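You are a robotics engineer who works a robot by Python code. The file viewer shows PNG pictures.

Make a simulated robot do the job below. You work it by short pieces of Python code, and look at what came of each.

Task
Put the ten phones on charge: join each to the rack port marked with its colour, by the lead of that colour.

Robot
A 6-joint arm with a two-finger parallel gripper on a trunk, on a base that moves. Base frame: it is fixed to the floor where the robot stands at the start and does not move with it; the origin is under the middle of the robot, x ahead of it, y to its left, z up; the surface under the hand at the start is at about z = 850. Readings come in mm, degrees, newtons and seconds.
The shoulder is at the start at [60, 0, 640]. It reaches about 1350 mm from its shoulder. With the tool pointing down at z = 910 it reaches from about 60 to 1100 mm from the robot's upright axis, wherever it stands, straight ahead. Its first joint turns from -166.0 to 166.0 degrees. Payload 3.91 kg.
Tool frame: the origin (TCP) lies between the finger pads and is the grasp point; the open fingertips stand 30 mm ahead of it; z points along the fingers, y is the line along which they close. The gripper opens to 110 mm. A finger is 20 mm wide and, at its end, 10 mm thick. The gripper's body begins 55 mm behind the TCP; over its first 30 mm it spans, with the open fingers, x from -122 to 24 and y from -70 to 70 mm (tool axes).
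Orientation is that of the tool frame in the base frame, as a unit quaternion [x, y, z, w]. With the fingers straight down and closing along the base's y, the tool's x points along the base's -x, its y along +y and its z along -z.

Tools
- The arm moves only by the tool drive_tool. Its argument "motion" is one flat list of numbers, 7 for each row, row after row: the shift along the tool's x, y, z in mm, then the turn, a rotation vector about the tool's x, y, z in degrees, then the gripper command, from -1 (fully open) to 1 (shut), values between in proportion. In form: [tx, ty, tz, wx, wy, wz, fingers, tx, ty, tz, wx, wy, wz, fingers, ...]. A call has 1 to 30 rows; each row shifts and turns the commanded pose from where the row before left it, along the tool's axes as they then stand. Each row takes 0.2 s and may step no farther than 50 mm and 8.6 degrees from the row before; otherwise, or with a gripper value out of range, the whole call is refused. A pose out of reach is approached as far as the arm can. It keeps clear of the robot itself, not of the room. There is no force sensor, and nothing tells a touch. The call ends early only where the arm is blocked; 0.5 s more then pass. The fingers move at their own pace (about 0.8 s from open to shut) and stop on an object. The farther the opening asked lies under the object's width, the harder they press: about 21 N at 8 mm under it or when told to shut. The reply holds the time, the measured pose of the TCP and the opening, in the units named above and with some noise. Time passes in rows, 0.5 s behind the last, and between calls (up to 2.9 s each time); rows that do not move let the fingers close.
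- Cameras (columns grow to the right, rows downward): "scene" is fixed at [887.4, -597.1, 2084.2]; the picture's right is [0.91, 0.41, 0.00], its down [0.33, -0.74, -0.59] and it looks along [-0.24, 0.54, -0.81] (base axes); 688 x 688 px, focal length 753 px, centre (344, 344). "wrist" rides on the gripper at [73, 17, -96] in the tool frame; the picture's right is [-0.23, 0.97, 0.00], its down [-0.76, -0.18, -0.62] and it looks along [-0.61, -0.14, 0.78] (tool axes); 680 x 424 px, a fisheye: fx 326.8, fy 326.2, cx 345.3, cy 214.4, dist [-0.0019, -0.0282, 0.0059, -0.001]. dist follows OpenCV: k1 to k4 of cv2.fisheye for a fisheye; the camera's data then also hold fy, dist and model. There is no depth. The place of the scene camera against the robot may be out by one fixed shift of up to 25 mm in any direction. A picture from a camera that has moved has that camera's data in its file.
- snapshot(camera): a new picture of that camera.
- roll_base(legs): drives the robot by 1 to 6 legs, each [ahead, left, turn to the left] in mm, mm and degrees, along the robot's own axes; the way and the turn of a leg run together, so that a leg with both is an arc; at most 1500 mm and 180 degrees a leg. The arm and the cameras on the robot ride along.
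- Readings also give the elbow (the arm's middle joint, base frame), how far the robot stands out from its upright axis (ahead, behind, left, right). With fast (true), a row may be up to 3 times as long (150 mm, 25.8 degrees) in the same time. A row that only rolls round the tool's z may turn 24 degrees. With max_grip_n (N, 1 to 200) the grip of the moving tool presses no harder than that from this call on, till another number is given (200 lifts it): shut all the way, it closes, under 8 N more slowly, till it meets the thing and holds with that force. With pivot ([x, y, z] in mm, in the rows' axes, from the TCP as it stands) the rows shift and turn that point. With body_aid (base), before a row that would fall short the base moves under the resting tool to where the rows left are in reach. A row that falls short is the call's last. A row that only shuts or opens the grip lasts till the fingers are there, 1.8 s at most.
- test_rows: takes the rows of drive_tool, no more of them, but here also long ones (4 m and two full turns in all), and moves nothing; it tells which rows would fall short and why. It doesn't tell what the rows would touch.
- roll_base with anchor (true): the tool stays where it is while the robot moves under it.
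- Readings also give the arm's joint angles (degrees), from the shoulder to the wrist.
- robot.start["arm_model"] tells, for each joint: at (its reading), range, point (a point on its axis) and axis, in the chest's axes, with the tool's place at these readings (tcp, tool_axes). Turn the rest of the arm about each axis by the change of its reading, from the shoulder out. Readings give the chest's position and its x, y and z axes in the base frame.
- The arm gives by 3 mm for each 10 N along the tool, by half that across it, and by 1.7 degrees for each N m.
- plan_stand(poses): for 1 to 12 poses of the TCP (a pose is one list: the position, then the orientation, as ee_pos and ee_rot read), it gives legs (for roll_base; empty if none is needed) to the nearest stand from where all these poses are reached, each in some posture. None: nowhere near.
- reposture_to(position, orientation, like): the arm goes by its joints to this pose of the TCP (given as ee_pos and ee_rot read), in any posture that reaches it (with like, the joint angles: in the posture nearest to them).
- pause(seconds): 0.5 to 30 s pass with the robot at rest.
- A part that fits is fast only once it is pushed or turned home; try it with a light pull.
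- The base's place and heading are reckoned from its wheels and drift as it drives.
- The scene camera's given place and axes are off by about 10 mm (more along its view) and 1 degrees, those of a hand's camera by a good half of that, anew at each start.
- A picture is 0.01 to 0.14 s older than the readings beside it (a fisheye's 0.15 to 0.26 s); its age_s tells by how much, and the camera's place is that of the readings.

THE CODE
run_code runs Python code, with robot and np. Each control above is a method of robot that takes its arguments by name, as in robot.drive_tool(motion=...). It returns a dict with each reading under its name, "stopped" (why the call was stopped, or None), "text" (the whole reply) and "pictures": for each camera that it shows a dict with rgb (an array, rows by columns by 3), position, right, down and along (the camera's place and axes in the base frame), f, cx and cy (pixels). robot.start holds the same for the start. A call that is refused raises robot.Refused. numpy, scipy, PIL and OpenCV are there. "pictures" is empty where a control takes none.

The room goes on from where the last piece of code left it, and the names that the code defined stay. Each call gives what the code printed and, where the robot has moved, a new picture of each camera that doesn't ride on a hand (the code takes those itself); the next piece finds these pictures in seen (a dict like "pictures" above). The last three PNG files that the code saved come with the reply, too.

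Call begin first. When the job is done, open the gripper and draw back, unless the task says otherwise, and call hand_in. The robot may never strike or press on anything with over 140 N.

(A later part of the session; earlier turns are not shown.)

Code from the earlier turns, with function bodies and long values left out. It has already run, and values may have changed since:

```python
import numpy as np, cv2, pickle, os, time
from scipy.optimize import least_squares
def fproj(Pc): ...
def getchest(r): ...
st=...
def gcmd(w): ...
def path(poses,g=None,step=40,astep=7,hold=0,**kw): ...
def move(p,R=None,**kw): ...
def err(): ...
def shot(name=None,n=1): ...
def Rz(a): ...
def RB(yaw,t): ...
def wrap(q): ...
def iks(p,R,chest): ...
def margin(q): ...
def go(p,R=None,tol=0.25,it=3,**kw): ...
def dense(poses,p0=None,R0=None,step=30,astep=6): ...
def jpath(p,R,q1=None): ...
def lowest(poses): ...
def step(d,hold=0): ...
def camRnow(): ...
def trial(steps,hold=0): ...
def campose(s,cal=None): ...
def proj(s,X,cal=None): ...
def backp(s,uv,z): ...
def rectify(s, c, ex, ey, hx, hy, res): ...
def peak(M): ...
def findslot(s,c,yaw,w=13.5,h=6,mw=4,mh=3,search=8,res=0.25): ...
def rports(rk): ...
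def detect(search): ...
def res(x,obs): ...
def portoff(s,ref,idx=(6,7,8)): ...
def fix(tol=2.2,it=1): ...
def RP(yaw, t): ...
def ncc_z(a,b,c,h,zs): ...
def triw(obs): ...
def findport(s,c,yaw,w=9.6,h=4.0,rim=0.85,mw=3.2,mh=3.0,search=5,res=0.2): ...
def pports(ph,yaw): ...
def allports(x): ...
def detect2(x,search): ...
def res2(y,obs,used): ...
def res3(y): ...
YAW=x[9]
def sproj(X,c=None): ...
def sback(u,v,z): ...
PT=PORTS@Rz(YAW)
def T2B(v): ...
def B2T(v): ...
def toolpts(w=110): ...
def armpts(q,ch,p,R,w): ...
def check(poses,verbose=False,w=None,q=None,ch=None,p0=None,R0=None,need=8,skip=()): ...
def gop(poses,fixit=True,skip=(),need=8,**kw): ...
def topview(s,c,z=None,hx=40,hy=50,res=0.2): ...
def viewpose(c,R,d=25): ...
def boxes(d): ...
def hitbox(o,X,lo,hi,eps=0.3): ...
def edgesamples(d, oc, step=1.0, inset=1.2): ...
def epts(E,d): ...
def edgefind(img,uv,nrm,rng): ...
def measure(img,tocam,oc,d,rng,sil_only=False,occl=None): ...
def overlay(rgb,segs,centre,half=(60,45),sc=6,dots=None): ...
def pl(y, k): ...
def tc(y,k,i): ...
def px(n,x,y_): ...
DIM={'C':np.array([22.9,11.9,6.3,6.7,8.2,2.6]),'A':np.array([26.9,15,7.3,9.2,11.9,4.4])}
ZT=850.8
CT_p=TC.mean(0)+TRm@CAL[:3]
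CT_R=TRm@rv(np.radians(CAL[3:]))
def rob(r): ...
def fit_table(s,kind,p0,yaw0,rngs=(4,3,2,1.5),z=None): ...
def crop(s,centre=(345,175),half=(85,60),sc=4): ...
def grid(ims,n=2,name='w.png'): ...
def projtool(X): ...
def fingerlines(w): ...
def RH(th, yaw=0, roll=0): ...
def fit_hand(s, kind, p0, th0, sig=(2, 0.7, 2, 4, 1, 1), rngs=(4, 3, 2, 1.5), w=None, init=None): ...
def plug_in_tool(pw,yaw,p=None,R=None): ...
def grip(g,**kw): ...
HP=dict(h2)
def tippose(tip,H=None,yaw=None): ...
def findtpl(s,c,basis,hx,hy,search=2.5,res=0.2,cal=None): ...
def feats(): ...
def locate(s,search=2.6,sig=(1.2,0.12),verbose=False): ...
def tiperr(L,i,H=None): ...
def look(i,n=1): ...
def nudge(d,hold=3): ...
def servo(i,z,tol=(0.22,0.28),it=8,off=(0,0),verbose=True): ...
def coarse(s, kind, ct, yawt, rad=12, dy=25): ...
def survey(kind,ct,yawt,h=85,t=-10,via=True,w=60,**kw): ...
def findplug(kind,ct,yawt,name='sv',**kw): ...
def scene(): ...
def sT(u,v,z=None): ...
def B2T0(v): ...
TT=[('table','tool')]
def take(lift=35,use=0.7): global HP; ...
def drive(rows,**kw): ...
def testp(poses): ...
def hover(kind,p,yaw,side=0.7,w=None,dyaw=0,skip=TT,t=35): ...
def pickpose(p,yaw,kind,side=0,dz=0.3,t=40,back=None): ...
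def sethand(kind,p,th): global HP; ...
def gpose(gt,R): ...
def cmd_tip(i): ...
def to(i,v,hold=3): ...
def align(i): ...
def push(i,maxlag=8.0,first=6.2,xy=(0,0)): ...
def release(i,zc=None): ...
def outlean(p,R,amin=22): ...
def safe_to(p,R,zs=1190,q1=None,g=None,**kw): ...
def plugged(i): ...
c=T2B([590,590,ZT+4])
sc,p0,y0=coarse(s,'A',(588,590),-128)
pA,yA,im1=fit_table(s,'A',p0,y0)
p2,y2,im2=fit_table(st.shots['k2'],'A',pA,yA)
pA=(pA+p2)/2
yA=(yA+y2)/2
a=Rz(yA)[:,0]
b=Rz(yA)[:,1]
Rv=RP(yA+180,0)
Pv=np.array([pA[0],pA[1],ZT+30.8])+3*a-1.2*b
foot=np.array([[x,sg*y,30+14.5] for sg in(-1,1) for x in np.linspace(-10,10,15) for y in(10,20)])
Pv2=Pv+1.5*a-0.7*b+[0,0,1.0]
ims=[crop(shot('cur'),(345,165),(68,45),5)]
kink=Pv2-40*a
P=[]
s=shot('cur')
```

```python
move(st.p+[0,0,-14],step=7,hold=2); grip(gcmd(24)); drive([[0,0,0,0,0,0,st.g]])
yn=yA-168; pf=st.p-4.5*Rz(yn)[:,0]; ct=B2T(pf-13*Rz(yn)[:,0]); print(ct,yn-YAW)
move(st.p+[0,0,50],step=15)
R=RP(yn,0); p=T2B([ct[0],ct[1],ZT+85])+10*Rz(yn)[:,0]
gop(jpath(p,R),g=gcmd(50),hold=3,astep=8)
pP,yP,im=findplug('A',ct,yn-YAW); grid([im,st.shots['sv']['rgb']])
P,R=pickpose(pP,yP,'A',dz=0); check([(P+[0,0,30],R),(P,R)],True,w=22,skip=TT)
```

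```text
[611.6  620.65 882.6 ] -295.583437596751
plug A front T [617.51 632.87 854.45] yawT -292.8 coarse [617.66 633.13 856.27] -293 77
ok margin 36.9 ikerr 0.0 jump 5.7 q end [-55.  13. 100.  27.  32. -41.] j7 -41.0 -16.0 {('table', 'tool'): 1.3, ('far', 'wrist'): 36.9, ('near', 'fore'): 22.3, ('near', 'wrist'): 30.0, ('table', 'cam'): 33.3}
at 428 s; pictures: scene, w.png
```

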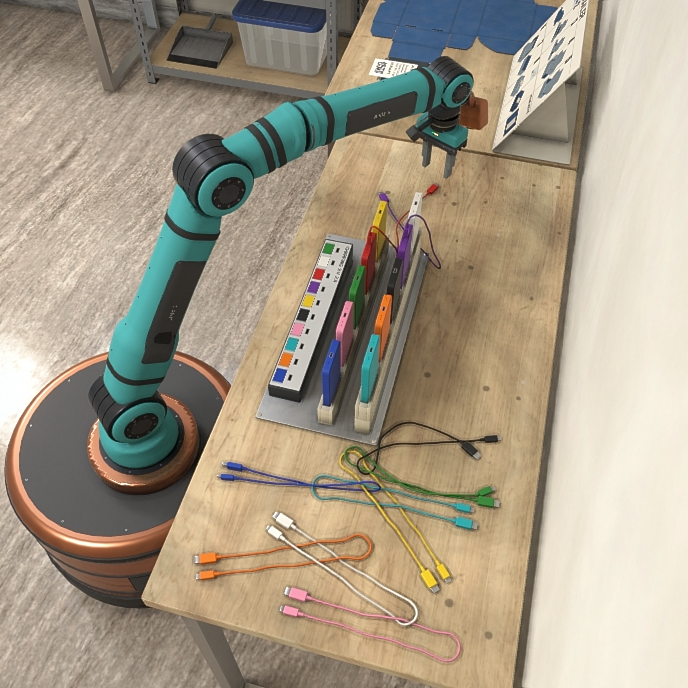

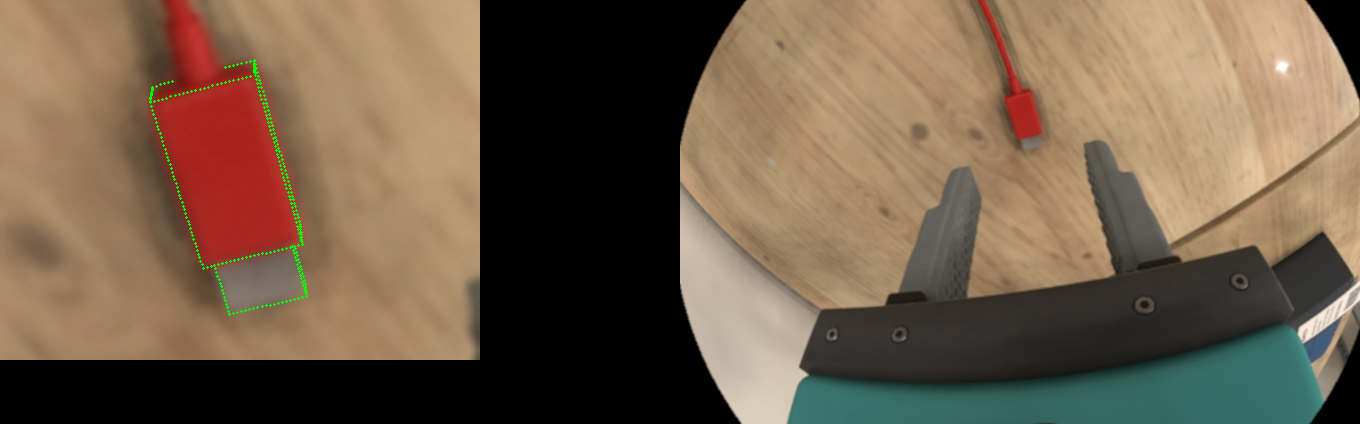

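```python
lib20=r'''
def pickpose(p,yaw,kind,side=0,dz=0.3,t=40,back=None):
    R=RP(yaw,t); a=Rz(yaw)[:,0]; b=Rz(yaw)[:,1]
    back={'C':15.8,'A':18.5}[kind]+(40-t)*0.22 if back is None else back
    L=np.array([p[0],p[1],ZT+dz])-back*a+side*b
    return L-R@np.array([10,0,30.]),R
def sethand(kind,p,th):
    global HP
    p=np.array(p,float); p[1]=-0.1; R0=RH(th); HP=dict(kind=kind,th=th,R=R0,p=p,tip=p+R0[:,0]*DIM[kind][3])
LC=np.array([10,0,30.])
def down(use=0.7):
    k=st.pick; kind=k['kind']; d=k['d']*use; P=k['P']+d; R=k['R']; th=90-k['t']
    path([(P+[0,0,5],R),(P+[0,0,2.2],R)],step=6,hold=3)
    p0=plug_in_tool(k['p']+d,k['yaw'],P+[0,0,2.2],R)
    h0=fit_hand(shot('pre',2),kind,p0,th,sig=(0.6,2,1.5,2.5,3,2),w=st.r['opening'],rngs=(5,4,3,2,1.5))
    gap=-((h0['p']-LC)@h0['R'][:,2])+DIM[kind][2]/2
    print('before closing: gap %.1f'%gap,h0['y']); k['gap']=gap; k['h0']=h0; k['p0']=p0
    return h0['im']
def close(lift=15,dz=None):
    k=st.pick; kind=k['kind']; th=90-k['t']; h0=k['h0']
    dz=float(np.clip(k['gap']+0.2,1.2,3.6)) if dz is None else dz
    move(st.p+[0,0,-dz],hold=3)
    grip(1); drive([[0,0,0,0,0,0,1]]*2); w0=st.r['opening']
    move(st.p+[0,0,lift],step=8,hold=3)
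    R0=RH(th); a=(h0['p']-LC)@R0[:,0]; p1=LC+a*R0[:,0]+(DIM[kind][2]/2+0.2)*R0[:,2]
    h=fit_hand(shot('held',3),kind,p1,th,sig=(0.7,0.7,1.0,3,1,1)); print('opening %.1f %.1f'%(w0,st.r['opening']),'a %.1f in hand'%a,h['y'])
    sethand(kind,h['p'],h['th']+0.5)
    return h['im']
def recheck():
    h=fit_hand(shot('cur',2),HP['kind'],HP['p'],HP['th']-0.5,sig=(0.5,0.7,1.0,3,1,1)); print('in hand now',h['y']); return h['im']
'''
open('lib20.py','w').write(lib20); exec(lib20)
ims=[hover('A',pP,yP,side=0,t=40,w=23),down()]
ims.append(close(lift=30)); grid(ims,3)
```

```text
hover: plug seen off by [0.84 0.78 1.54] yaw -0.3 read [ 0.4  -0.07 -2.01] [-55.1, 12.1, 0.0, 99.7, 27.0, 32.8, -40.7]
before closing: gap 2.5 [ 0.31 -0.4  -0.5  -0.54 -0.15 -3.  ]
opening 14.9 14.9 a 18.8 in hand [0.18 0.38 0.19 0.04 0.83 0.06]
at 435 s; pictures: scene, w.png
```

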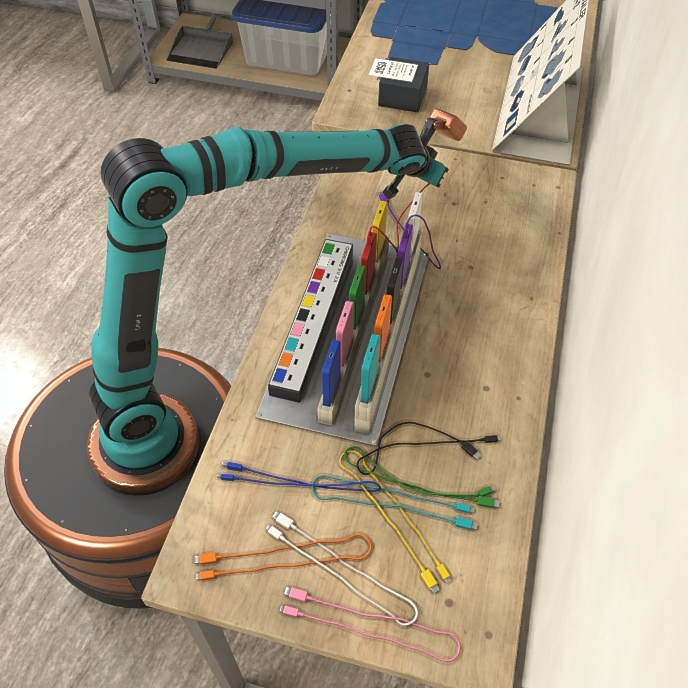

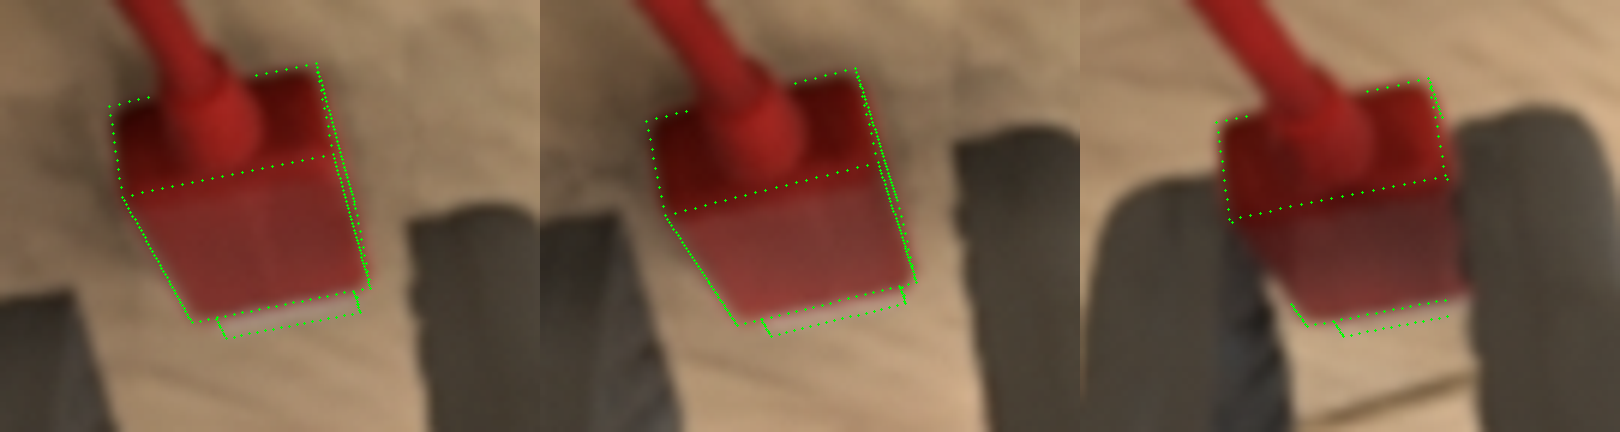

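```python
def RI(): return RB(YAW,HP['th'])
P=[gpose([600,590,950],RP(yP,15)),gpose([590,520,1080],RP(yP+40,0)),gpose([570,470,1170],RB(YAW-20,25)),gpose([550,400,1240],RI()),gpose([545,300,1250],RI())]
print(testp(P)); gop(P,skip=TT,step=20,astep=6,hold=3); ims=[overlay(scene(),[],(390,220),(113,100),3)]
P=[gpose([545,272,1130],RI())]
gop(P,step=20,hold=3); ims.append(overlay(scene(),[],(390,220),(113,100),3)); ims.append(recheck()); ims.append(st.shots['cur']['rgb']); grid(ims)
```

```text
every row is in reach
in hand now [-0.04  0.58  0.15 -0.16 -0.12  0.41]
at 446 s; pictures: scene, w.png
```

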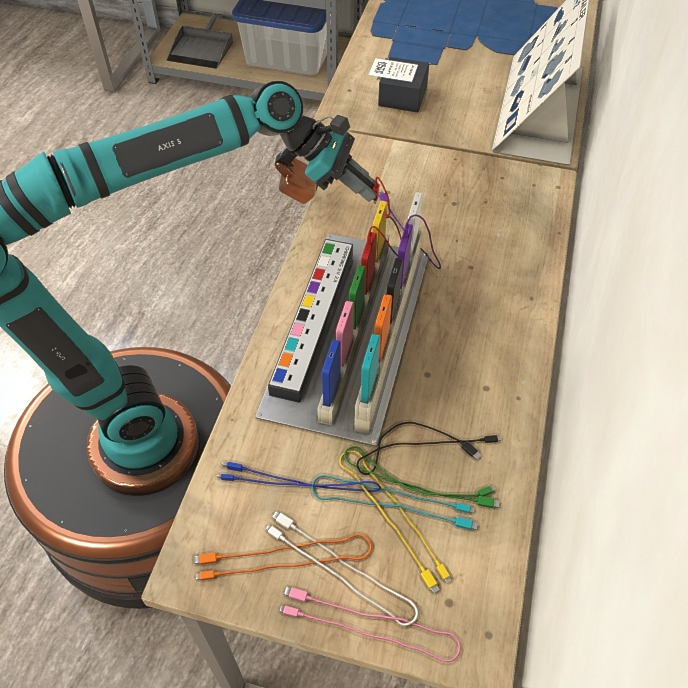

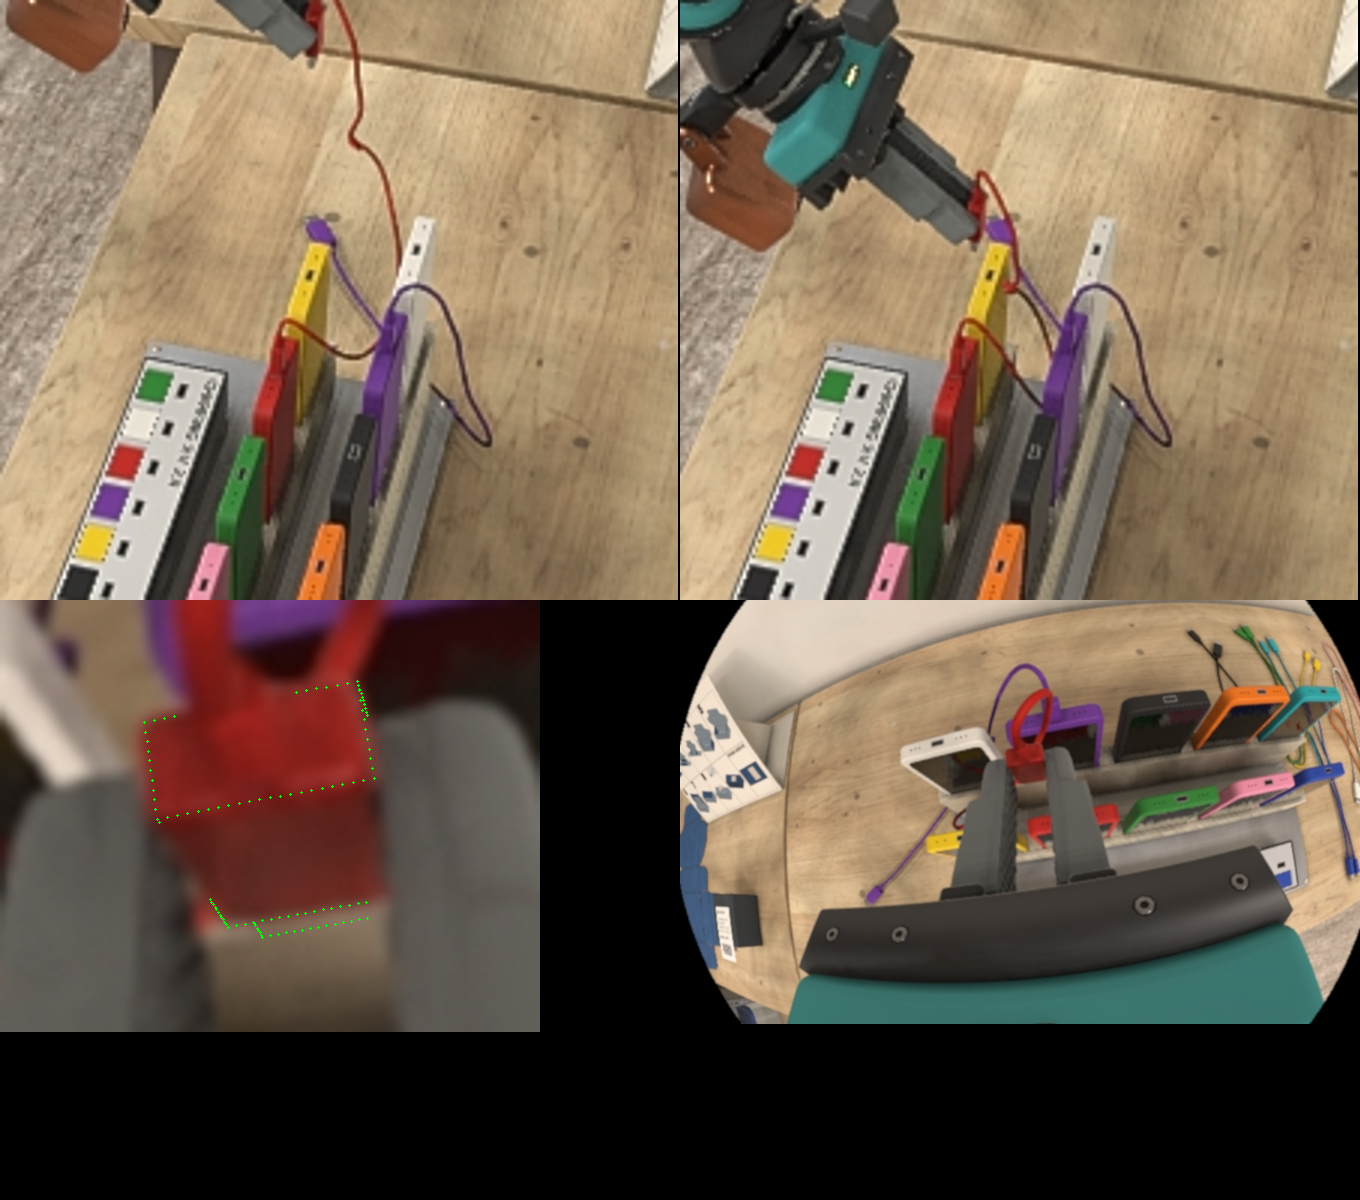

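```python
P=[gpose([490,268,1090],RI()),gpose([455,260,1000],RI())]
gop(P,step=20,hold=3); s=shot('r1',2); L=locate(s,verbose=True)
gop([tippose(T2B(PT[7]+[0,0,14]))],step=15,hold=3); s2=shot('r2',2); L=locate(s2,verbose=True); print(tiperr(L,7))
grid([s['rgb'],s2['rgb'],rectify(st.shots['c1'],T2B(PT[3]+[-20,0,0]),Rz(YAW)[:,0],Rz(YAW)[:,1],30,60,0.2)[0]])
```

```text
[ 0.53  0.67  0.75  0.06 -0.04  0.09] [('slot0', 0.98, [-0.01, -0.0]), ('slot1', 0.98, [0.02, -0.04]), ('slot2', 0.99, [-0.01, -0.0]), ('slot3', 0.99, [-0.05, 0.03]), ('slot4', 0.99, [-0.01, 0.0]), ('slot5', 0.99, [0.08, 0.01]), ('port14', 0.92, [0.04, 0.04]), ('dots14-1', 0.86, [-0.19, -0.08]), ('dots14+1', 0.8, [-0.11, -0.14])]
[ 0.16 -0.23  0.18 -0.01 -0.01  0.08] [('slot1', 0.98, [0.03, -0.02]), ('slot2', 0.98, [-0.02, -0.01]), ('slot3', 0.99, [-0.01, 0.01]), ('slot4', 0.99, [-0.04, 0.0]), ('slot5', 0.99, [0.02, -0.02]), ('slot6', 0.98, [0.04, 0.02]), ('slot9', 0.99, [-0.02, 0.0])]
(array([ 0.4 , -0.27, 14.87]), array([0.06, 0.05, 0.1 ]))
at 452 s; pictures: scene, w.png
```

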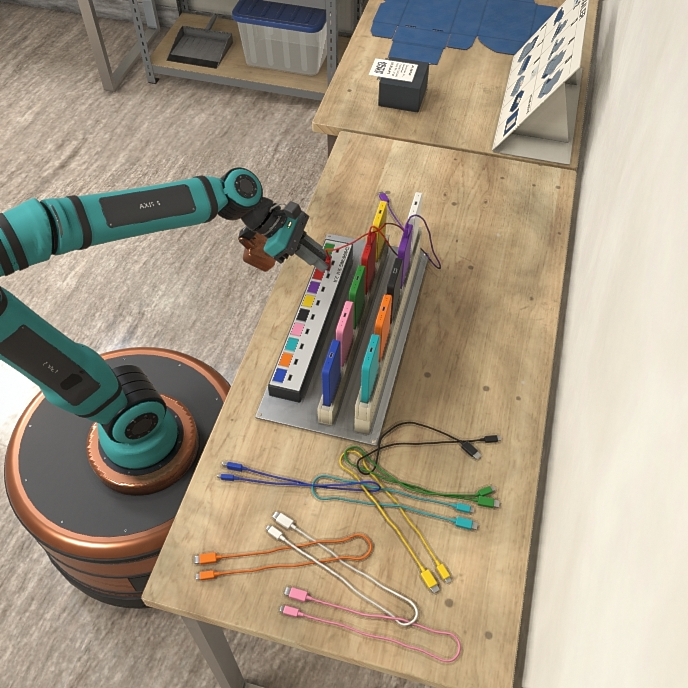

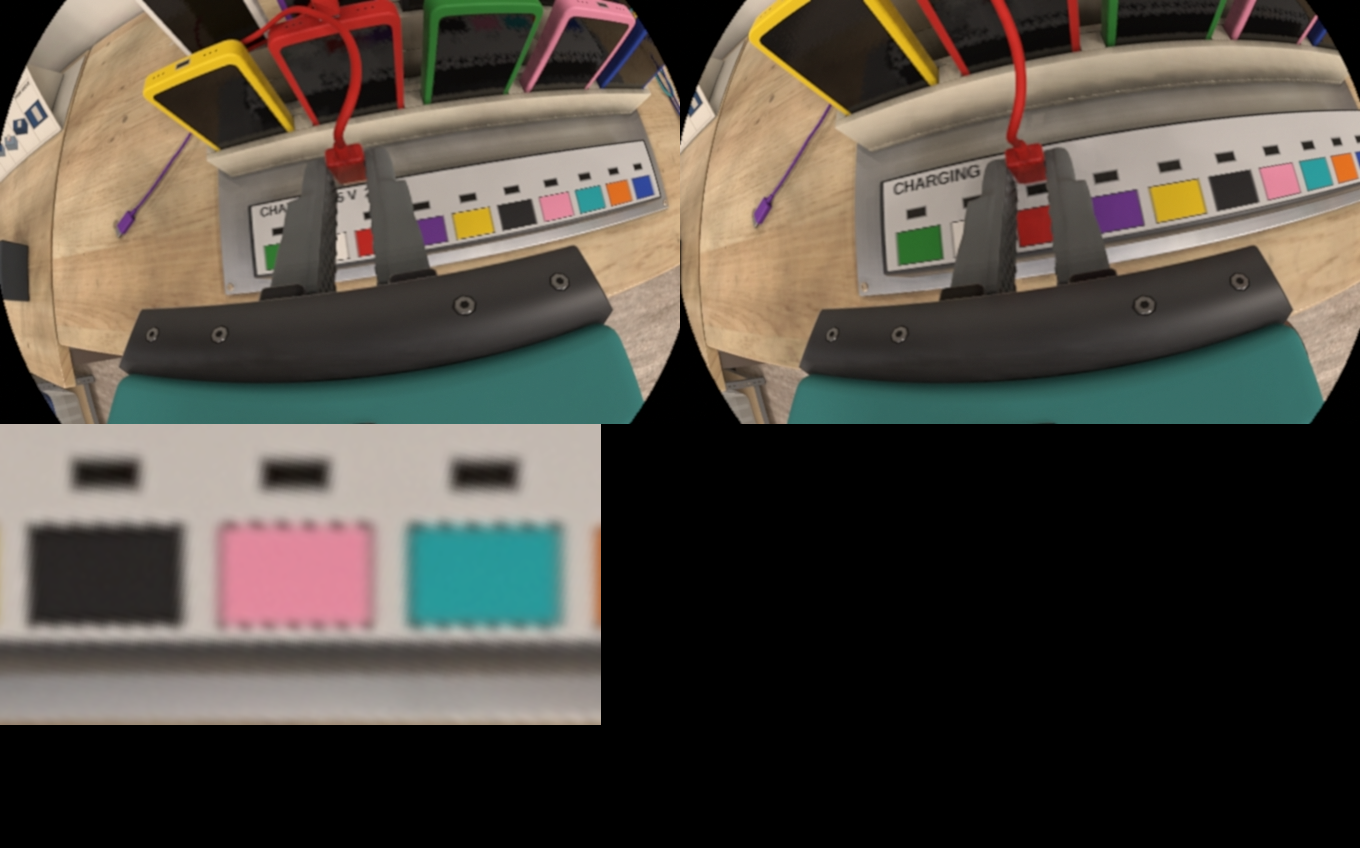

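```python
SQ=(np.array([-20.3,0,0]),20.5,30.5)
L=locate(s2,verbose=True)
ims=[align(7)]
ok=push(7); ims.append(crop(st.s,(345,170),(60,45),5))
grid(ims)
```

```text
[ 0.19 -0.25  0.26  0.    0.02  0.08] [('slot1', 0.98, [0.01, -0.03]), ('slot2', 0.98, [-0.05, -0.02]), ('slot3', 0.99, [-0.04, 0.0]), ('slot4', 0.99, [-0.08, -0.01]), ('slot5', 0.99, [-0.01, -0.04]), ('slot6', 0.98, [0.03, -0.0]), ('slot9', 0.99, [0.04, -0.04]), ('sq2', 0.92, [0.36, 0.17]), ('sq4', 0.97, [0.3, 0.06]), ('sq5', 0.85, [0.13, 0.26]), ('sq9', 0.96, [-0.31, 0.23])]
aligned [-0.05 -0.62  2.07] sd [0.04 0.05 0.09] marks 9 0 scatter [0.28 0.52 0.13] rot [ 0.33 -0.12  0.09]
seated 0.8:(-0.5 -0.1 1.0) -0.7:(-0.4 -0.2 -0.2) -2.2:(-0.5 -0.4 -1.1) -3.7:(-0.5 -0.4 -1.9) -5.2:(-0.5 -0.4 -2.8) -7.2:(-0.5 -0.3 -3.3) -9.2:(-0.5 -0.3 -4.3) -11.2:(-0.4 -0.3 -7.9) -13.2:(-0.4 -0.3 -8.3) -15.2:(-0.4 -0.2 -8.3)
at 465 s; pictures: scene, w.png
```

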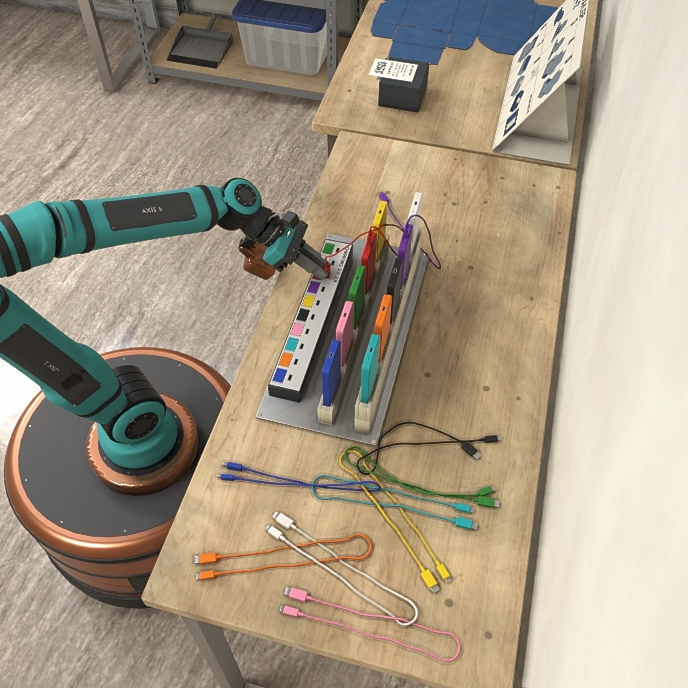

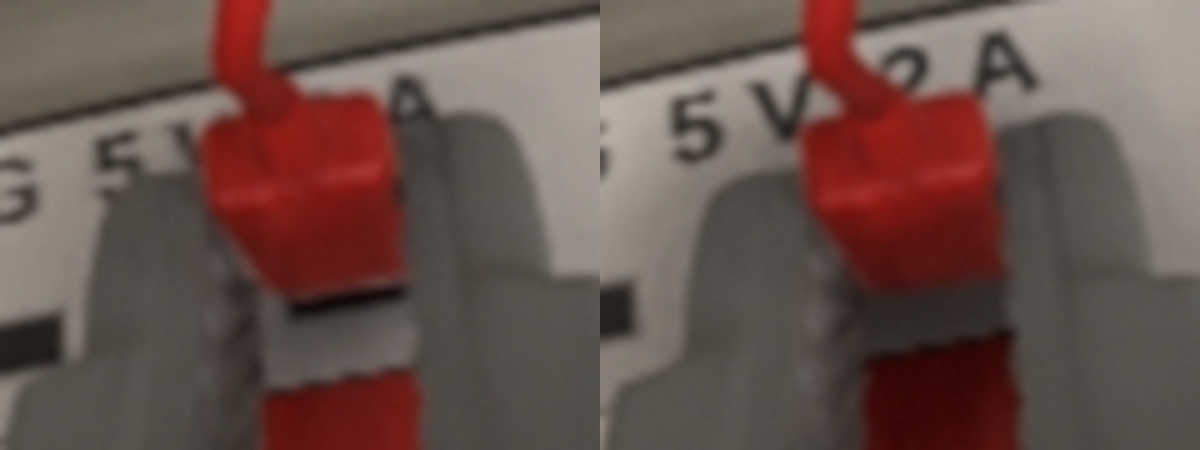

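```python
SQ=(np.array([-20.35,0,0.4]),20.5,30.5)
ims=release(7); plugged(7)
s=st.shots['done7']; L=locate(s,verbose=True)
grid(ims)
```

```text
[ 1.54  0.14 -0.35  0.08  0.03  0.09] [('slot0', 0.96, [-0.05, 0.0]), ('slot1', 0.97, [-0.04, -0.02]), ('slot2', 0.98, [-0.08, 0.02]), ('slot3', 0.99, [-0.06, 0.05]), ('slot4', 0.99, [0.01, 0.05]), ('slot5', 0.99, [-0.01, -0.01]), ('slot6', 0.99, [-0.03, 0.01]), ('slot8', 0.99, [0.03, 0.01]), ('slot9', 0.99, [0.0, -0.02]), ('sq0', 0.95, [0.45, -0.05]), ('sq1', 0.92, [0.42, -0.05]), ('sq2', 0.93, [0.5, -0.06]), ('sq4', 0.97, [0.47, -0.19]), ('sq5', 0.87, [0.23, -0.02]), ('sq7', 0.87, [0.04, -0.02]), ('sq9', 0.93, [-0.57, -0.03])]
at 469 s; pictures: scene, w.png
```

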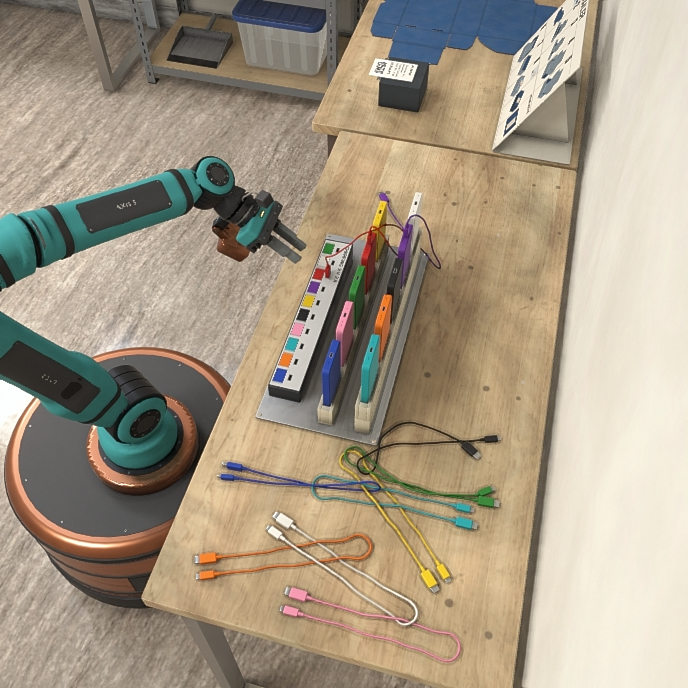

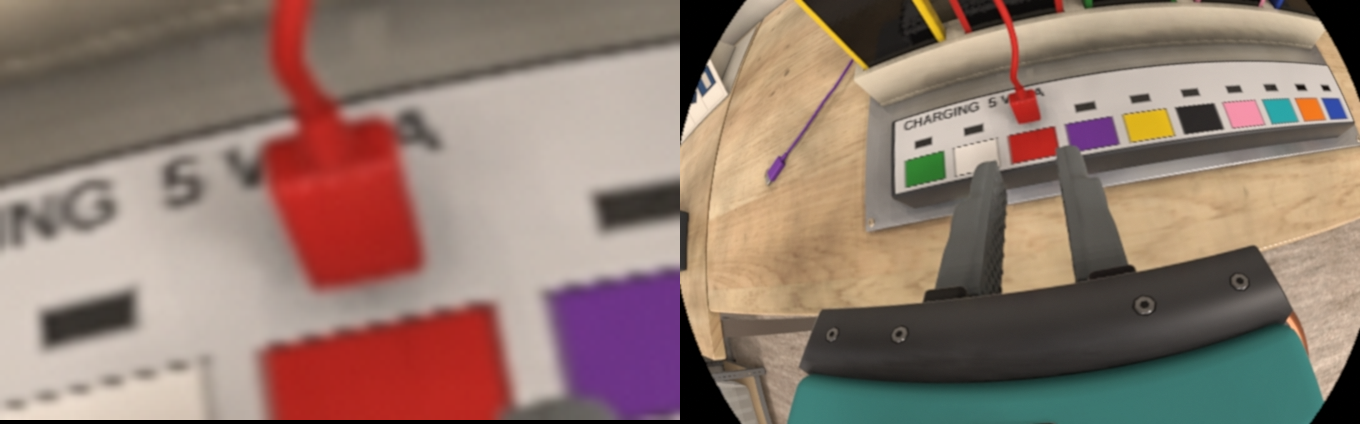

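```python
def sqres(v):
    global SQ
    SQ=(np.array([v[0],0,v[1]]),20.5,30.5); out=[]
    for s in (st.shots['done7'],st.shots['r2']):
        L=locate(s); Rc=L['R']@CT_R
        for i in(2,4,9):
            X,sc=findtpl(s,T2B(PT[i]+SQ[0]),[[(0,0,20.5,30.5)]],12.75,17.75,2.6,0.4); out.append(fproj((T2B(PT[i]+SQ[0])-L['o'])@Rc)[0]-proj(s,X)[0])
    return np.array(out)
print(sqres([-20.4,-0.55]).T)
lib21=r'''
def goview(kind,ct,yawt,h=85,far=True,w=50,**kw):
    p=T2B([ct[0],ct[1],ZT+h])+10*Rz(YAW+yawt)[:,0]; R=RP(YAW+yawt,0)
    if far: safe_to(p,R,g=gcmd(w))
    else: gop([(p,R)],g=gcmd(w),hold=3,skip=TT)
    return findplug(kind,ct,yawt,**kw)
def vgrasp(kind,p,yaw,w=None,side=0,back=None,dz=1.0):
    d=DIM[kind]; w=d[1]+9 if w is None else w; back=d[0]/2 if back is None else back
    R=RP(yaw,0); P=np.array([p[0],p[1],ZT+30+dz])-back*Rz(yaw)[:,0]+side*Rz(yaw)[:,1]
    gop([(P+[0,0,25],R),(P+[0,0,9],R)],g=gcmd(w),skip=TT,hold=3); move(P,hold=3,step=5)
    grip(1); drive([[0,0,0,0,0,0,1]]); print('opening',st.r['opening']); st.vg=dict(kind=kind,back=back,yaw=yaw,z=P[2])
    move(P+[0,0,12],hold=1,step=6)
def vplace(ft,yawt,via=(),w=None):
    v=st.vg; y=YAW+yawt; P=T2B([ft[0],ft[1],v['z']])-v['back']*Rz(y)[:,0]; R=RP(y,0)
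    gop(list(via)+[(P+[0,0,12],R)],skip=TT,step=15,astep=6,hold=2); move(P+[0,0,0.3],hold=3,step=6)
    grip(gcmd(DIM[v['kind']][1]+9 if w is None else w)); drive([[0,0,0,0,0,0,st.g]]); move(P+[0,0,25],step=12)
    ct=B2T(P); return goview(v['kind'],ct,yawt,far=False)
def canpick(kind,ft,yawt,t=40):
    P,R=pickpose(T2B([ft[0],ft[1],0]),YAW+yawt,kind,dz=0,t=t); ch=getchest(st.r)
    q=[q for q in iks(P,R,ch) if q[4]>0]; q.sort(key=lambda q:-margin(q))
    return check([(P+[0,0,1],R)],True,w=22,q=q[0],p0=P,R0=R,skip=TT)
'''
open('lib21.py','w').write(lib21); exec(lib21)
canpick('A',(600,615),58)
pP,yP,im=goview('A',(508,558),125); grid([im,st.shots['sv']['rgb']])
```

```text
[[ 0.03  0.11 -0.01  0.02  0.02  0.05]
 [ 0.45  0.41  0.4   0.52  0.45  0.51]]
ok margin 43.5 ikerr 0.0 jump 0.1 q end [-57.  10. 104.  15.  28. -22.] j7 -22.0 -22.0 {('table', 'tool'): 2.3, ('table', 'cam'): 34.3, ('near', 'fore'): 36.4, ('near', 'wrist'): 24.7}
plug A front T [499.05 568.21 854.45] yawT 126.1 coarse [499.04 569.14 856.27] 124 62
at 478 s; pictures: scene, w.png
```

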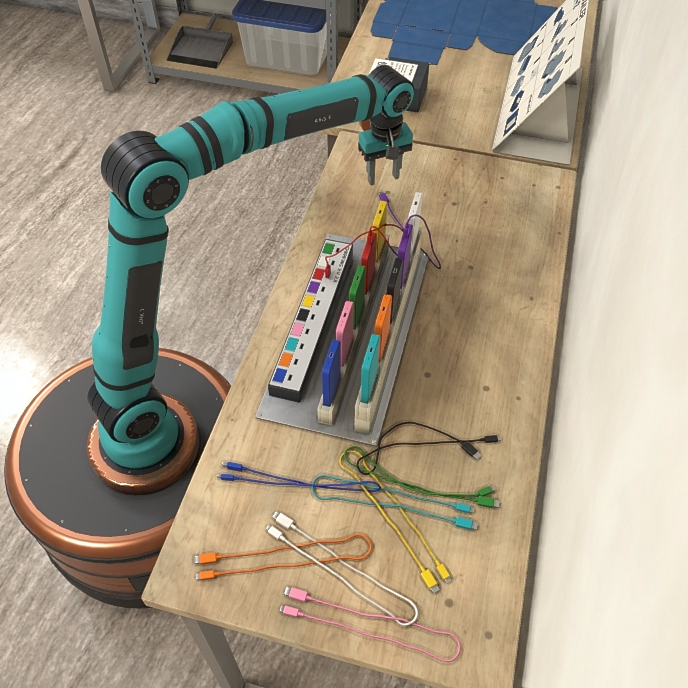

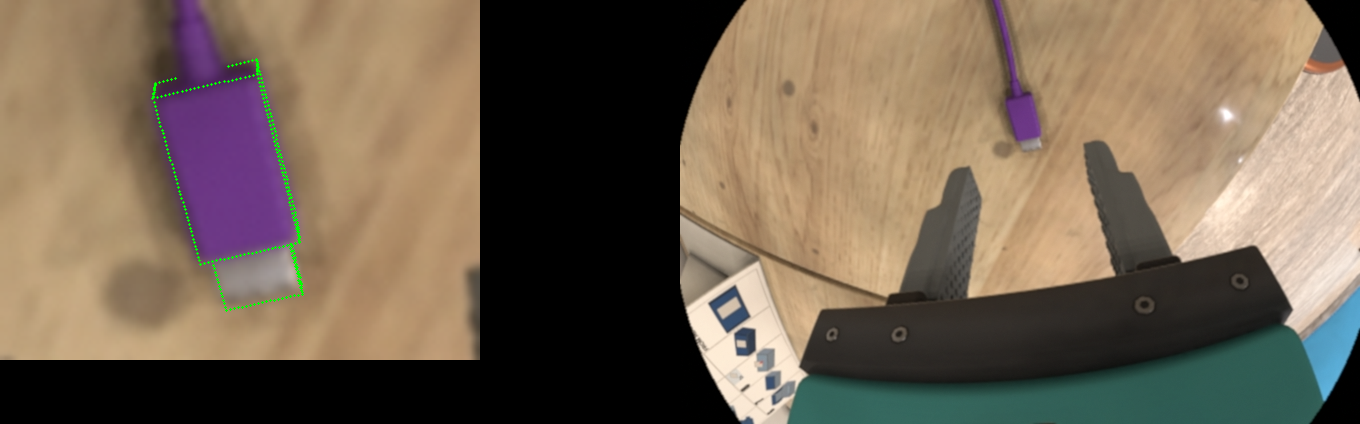

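```python
SQ=(np.array([-20.17,0,-0.55]),20.5,30.5)
vgrasp('A',pP,yP); pP,yP,im=vplace((600,612),56); grid([im,st.shots['sv']['rgb']]); canpick('A',B2T(pP),yP-YAW)
```

```text
opening 15.0
plug A front T [593.78 608.61 854.45] yawT 95.5 coarse [597.27 608.73 856.27] 79 38
NOT OK margin 49.0 ikerr 0.0 jump 0.1 q end [-50.  14.  98.  43.  51. -79.] j7 -79.0 -79.0 {('table', 'tool'): 2.3, ('table', 'cam'): 34.3, ('near', 'cam'): 36.9, ('near', 'fore'): -2.5, ('near', 'wrist'): 19.9, ('far', 'cam'): 28.3, ('far', 'fore'): -5.9, ('far', 'wrist'): -7.7, ('far', 'flange'): 20.5, ('hold', 'cam'): 17.0}
at 490 s; pictures: scene, w.png
```

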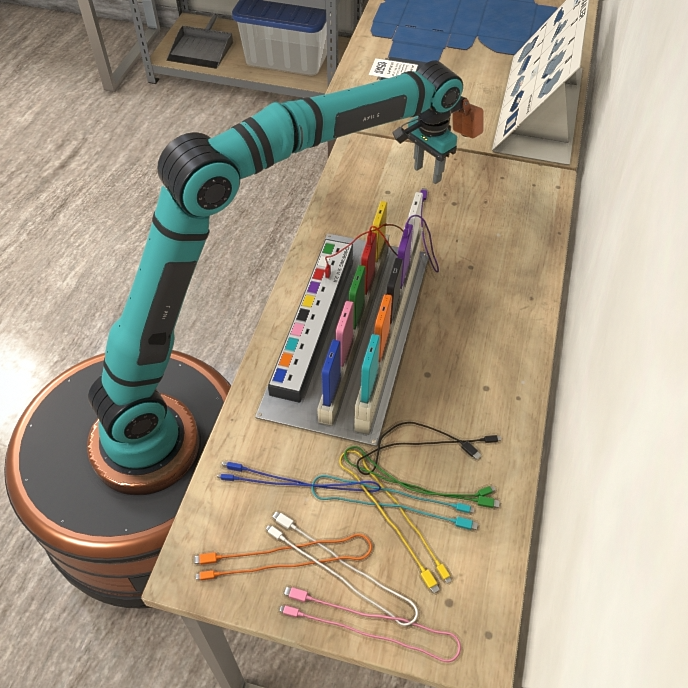

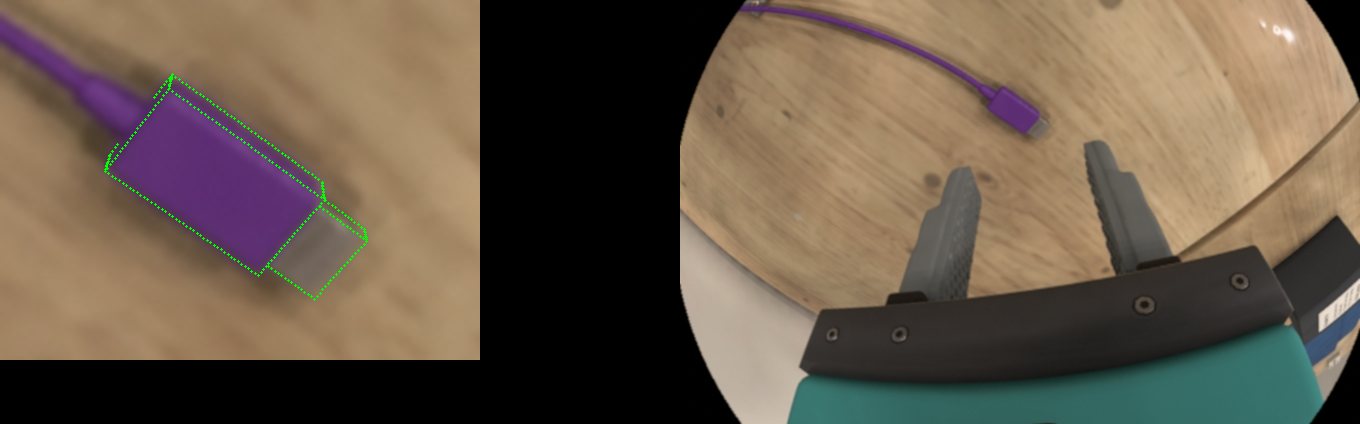

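```python
lib22=r'''
def fit_hand(s,kind,p0,th0,sig=(2,0.7,2,4,1,1),rngs=(4,3,2,1.5),w=None,yaw0=0):
    d=DIM[kind]; img=s['rgb'].astype(np.float32); R0=RH(th0); w=s['r']['opening'] if w is None else w
    def pose(y): return p0+R0@y[:3],RH(th0+y[3],yaw0+y[4],y[5])
    def tc(y):
        p,R=pose(y); return (lambda X:(X@R.T+p-CT_p)@CT_R),R.T@(CT_p-p)
    y=np.zeros(6); wf=max(w,d[1])
    for rng in rngs:
        p,R=pose(y)
        occl=lambda X:hitbox(CT_p,X@R.T+p,np.array([-10.3,wf/2-0.6,-50]),np.array([10.3,wf/2+10,30.3]),-0.3)|hitbox(CT_p,X@R.T+p,np.array([-10.3,-wf/2-10,-50]),np.array([10.3,-wf/2+0.6,30.3]),-0.3)
        f_,oc=tc(y); E,q,nrm,ww=measure(img,f_,oc,d,rng,sil_only=rng>3.5,occl=occl); ww=ww*np.where(E[:,0]==1,0.5,1); X=epts(E,d)
        f=least_squares(lambda y:np.r_[0.6*rob(((fproj(tc(y)[0](X))-q)*nrm).sum(1)*ww/0.5),y/np.array(sig)],y); y=f.x
    f_,oc=tc(y); E=edgesamples(d,oc,0.7,0); X=epts(E,d); p,R=pose(y); uv=fproj(f_(X[~occl(X)]))
    return dict(p=p,R=R,y=y,th=th0+y[3],kind=kind,tip=p+R[:,0]*d[3],im=overlay(s['rgb'],[(uv,(0,255,0))],uv.mean(0),(45,36),5))
def backd(kind,t): return {'C':15.8,'A':18.5}[kind]+(40-t)*0.22
def pickpose2(p,yaw,kind,side,t,dyaw):
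    b=backd(kind,t)-1.5; p2=np.array(p,float)-b*Rz(yaw)[:,0]+b*Rz(yaw+dyaw)[:,0]
    return pickpose(p2,yaw+dyaw,kind,side=side,dz=0,t=t)
def canpick(kind,ft,yawt,t=40,dyaw=0):
    P,R=pickpose2(T2B([ft[0],ft[1],0]),YAW+yawt,kind,0,t,dyaw); ch=getchest(st.r)
    q=[q for q in iks(P,R,ch) if q[4]>0]; q.sort(key=lambda q:-margin(q))
    return check([(P+[0,0,1],R)],True,w=22,q=q[0],p0=P,R0=R,skip=TT)
def hover(kind,p,yaw,side=0,w=None,dyaw=0,skip=TT,t=40):
    w={'C':18,'A':23}[kind]+abs(dyaw)*0.4 if w is None else w
    P,R=pickpose2(p,yaw,kind,side,t,dyaw); P2,R2=pickpose2(p,yaw,kind,side,t-5,dyaw)
    W=[(P2+[0,0,35],R2),(P+[0,0,11],R)]; tx=testp(W+[(P,R)])
    if 'every row' not in tx: raise RuntimeError(tx)
    gop(W,g=gcmd(w),hold=4,skip=skip); s=shot('hv',2)
    h=fit_hand(s,kind,plug_in_tool(p,yaw),90-t,sig=(0.7,3,3,0.3,1.5,0.3),rngs=(6,5,4,3,2,1.5),w=200,yaw0=-dyaw)
    d=R@(h['p']-plug_in_tool(p,yaw)); print('hover: plug seen off by',Rz(-yaw)@d,'yaw',h['y'][4].round(1),'read',err()[0],st.r['joint angles'])
    st.pick=dict(kind=kind,P=P,R=R,d=d,p=p,yaw=yaw,t=t,dyaw=dyaw); return h['im']
def down(use=0.7):
    k=st.pick; kind=k['kind']; d=k['d']*use; P=k['P']+d; R=k['R']; th=90-k['t']
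    path([(P+[0,0,5],R),(P+[0,0,2.2],R)],step=6,hold=3)
    p0=plug_in_tool(k['p']+d,k['yaw'],P+[0,0,2.2],R)
    h0=fit_hand(shot('pre',2),kind,p0,th,sig=(0.6,2,1.5,2.5,3,2),w=st.r['opening'],rngs=(5,4,3,2,1.5),yaw0=-k['dyaw'])
    gap=-((h0['p']-LC)@h0['R'][:,2])+DIM[kind][2]/2
    print('before closing: gap %.1f'%gap,h0['y']); k['gap']=gap; k['h0']=h0; k['p0']=p0
    return h0['im']
def close(lift=15,dz=None):
    k=st.pick; kind=k['kind']; th=90-k['t']; h0=k['h0']
    dz=float(np.clip(k['gap']+0.2,1.2,3.4)) if dz is None else dz
    move(st.p+[0,0,-dz],hold=3)
    grip(1); drive([[0,0,0,0,0,0,1]]*2); w0=st.r['opening']
    move(st.p+[0,0,lift],step=8,hold=3)
    R0=RH(th); a=(h0['p']-LC)@h0['R'][:,0]; p1=LC+a*R0[:,0]+(DIM[kind][2]/2+0.2)*R0[:,2]
    h=fit_hand(shot('held',3),kind,p1,th,sig=(0.7+abs(k['dyaw'])*0.04,0.7,1.0,3,1,1)); print('opening %.1f %.1f'%(w0,st.r['opening']),'a %.1f in hand'%a,h['y'])
    sethand(kind,h['p'],h['th']+0.5)
    return h['im']
def RI(): return RB(YAW,HP['th'])
def gpose(gt,R): return T2B(gt)-R@np.array([0,0,30.]),R
'''
open('lib22.py','w').write(lib22); exec(lib22)
if canpick('A',B2T(pP),yP-YAW,dyaw=-26):
    ims=[hover('A',pP,yP,dyaw=-26),down()]; ims.append(close(lift=25)); grid(ims,3)
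```

```text
NOT OK margin 43.8 ikerr 0.0 jump 0.1 q end [-54.  10. 103.  31.  33. -47.] j7 -47.0 -47.0 {('table', 'tool'): 2.3, ('table', 'cam'): 34.3, ('near', 'fore'): 9.1, ('near', 'wrist'): 1.4, ('near', 'flange'): 33.0, ('far', 'wrist'): 19.5, ('hold', 'cam'): 33.7}
at 490 s; pictures: none, as the robot has not moved
```

```python
for t,dy in((40,-35),(40,-42),(36,-26),(36,-33)): print(t,dy,end=' '); canpick('A',B2T(pP),yP-YAW,t=t,dyaw=dy)
```

```text
40 -35 ok margin 42.9 ikerr 0.0 jump 0.1 q end [-56.  10. 104.  20.  29. -29.] j7 -29.0 -29.0 {('table', 'tool'): 2.3, ('table', 'cam'): 34.3, ('near', 'fore'): 23.2, ('near', 'wrist'): 11.8, ('far', 'wrist'): 38.8}
40 -42 ok margin 42.5 ikerr 0.0 jump 0.1 q end [-57.   9. 104.   9.  27. -13.] j7 -13.0 -13.0 {('table', 'tool'): 2.3, ('table', 'cam'): 34.3, ('near', 'fore'): 37.1, ('near', 'wrist'): 23.6}
36 -26 ok margin 45.9 ikerr 0.0 jump 0.1 q end [-54.  11. 101.  25.  37. -41.] j7 -41.0 -41.0 {('table', 'tool'): 2.3, ('near', 'fore'): 22.2, ('near', 'wrist'): 16.0, ('far', 'wrist'): 24.5, ('hold', 'cam'): 38.0}
36 -33 ok margin 45.2 ikerr 0.0 jump 0.1 q end [-56.  10. 102.  18.  34. -29.] j7 -29.0 -29.0 {('table', 'tool'): 2.3, ('near', 'fore'): 30.2, ('near', 'wrist'): 23.3, ('far', 'wrist'): 37.5}
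at 490 s; pictures: none, as the robot has not moved
```

```python
if canpick('A',B2T(pP),yP-YAW,dyaw=-30,t=37):
    ims=[hover('A',pP,yP,dyaw=-30,t=37),down()]; ims.append(close(lift=25)); grid(ims,3)
```

```text
ok margin 44.9 ikerr 0.0 jump 0.1 q end [-55.  10. 102.  22.  34. -35.] j7 -35.0 -35.0 {('table', 'tool'): 2.3, ('near', 'fore'): 23.3, ('near', 'wrist'): 16.2, ('far', 'wrist'): 30.5}
hover: plug seen off by [ 0.78 -0.33 -0.49] yaw 0.1 read [ 0.26  0.82 -0.08] [-55.2, 10.0, 0.0, 101.6, 21.5, 34.7, -34.5]
before closing: gap 2.6 [ 0.24 -0.67 -0.45 -0.04 -0.27  0.75]
opening 15.1 15.1 a 18.8 in hand [ 0.7   0.17  0.69  0.88  0.43 -0.15]
at 498 s; pictures: scene, w.png
```

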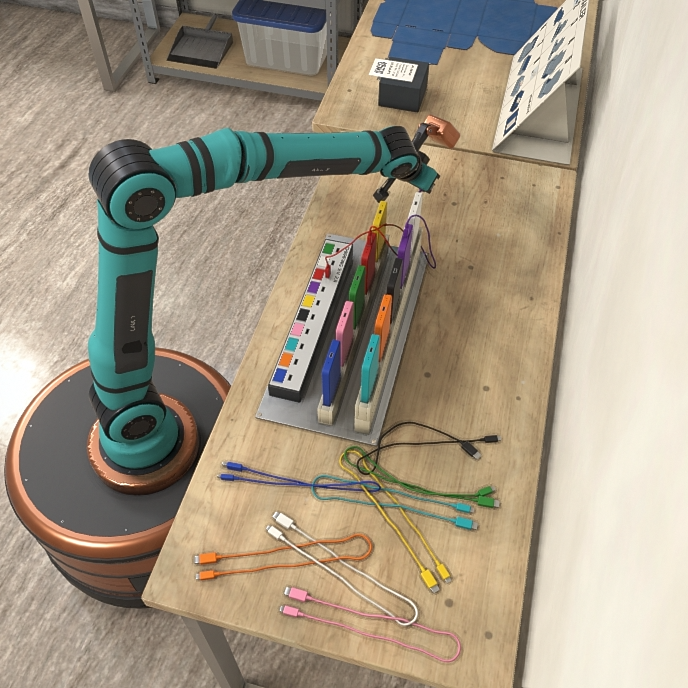

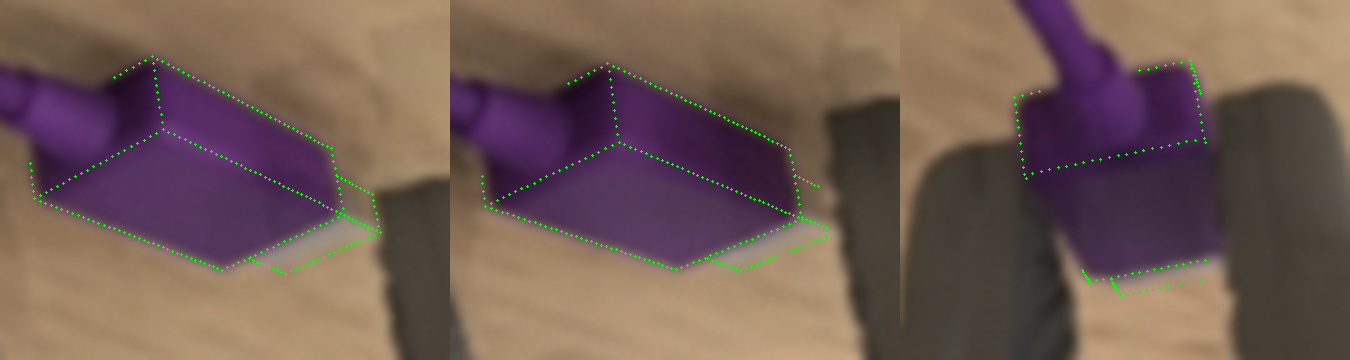

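```python
h=fit_hand(st.shots['held'],'A',LC+RH(53)@[19.5,0,3.9],53,sig=(2,0.7,0.35,3,1,1)); print(h['y']); sethand('A',h['p'],h['th']+0.3)
P=[gpose([610,580,950],RP(yP-30,15)),gpose([640,520,1080],RP(yP+10,0)),gpose([660,470,1170],RB(YAW-20,25)),gpose([675,390,1250],RI()),gpose([665,250,1290],RI()),gpose([655,215,1180],RI())]
print(testp(P)); gop(P,skip=TT,step=20,astep=6,hold=3); ims=[overlay(scene(),[],(390,220),(113,100),3)]
ims.append(recheck())
P=[gpose([560,212,1155],RI()),gpose([490,215,1100],RI()),gpose([456,220,1000],RI()),tippose(T2B(PT[6]+[0,0,14]))]
gop(P,step=20,hold=3); ims.append(align(6)); ims.append(st.s['rgb']); grid(ims)
```

```text
[ 1.23  0.03  0.18  1.21  0.42 -0.15]
every row is in reach
in hand now [-0.    0.19  0.6  -0.2   0.31  0.14]
aligned [-0.5   0.3   2.47] sd [0.04 0.05 0.06] marks 11 0 scatter [0.23 0.18 0.15] rot [ 0.32 -0.34 -0.01]
at 520 s; pictures: scene, w.png
```

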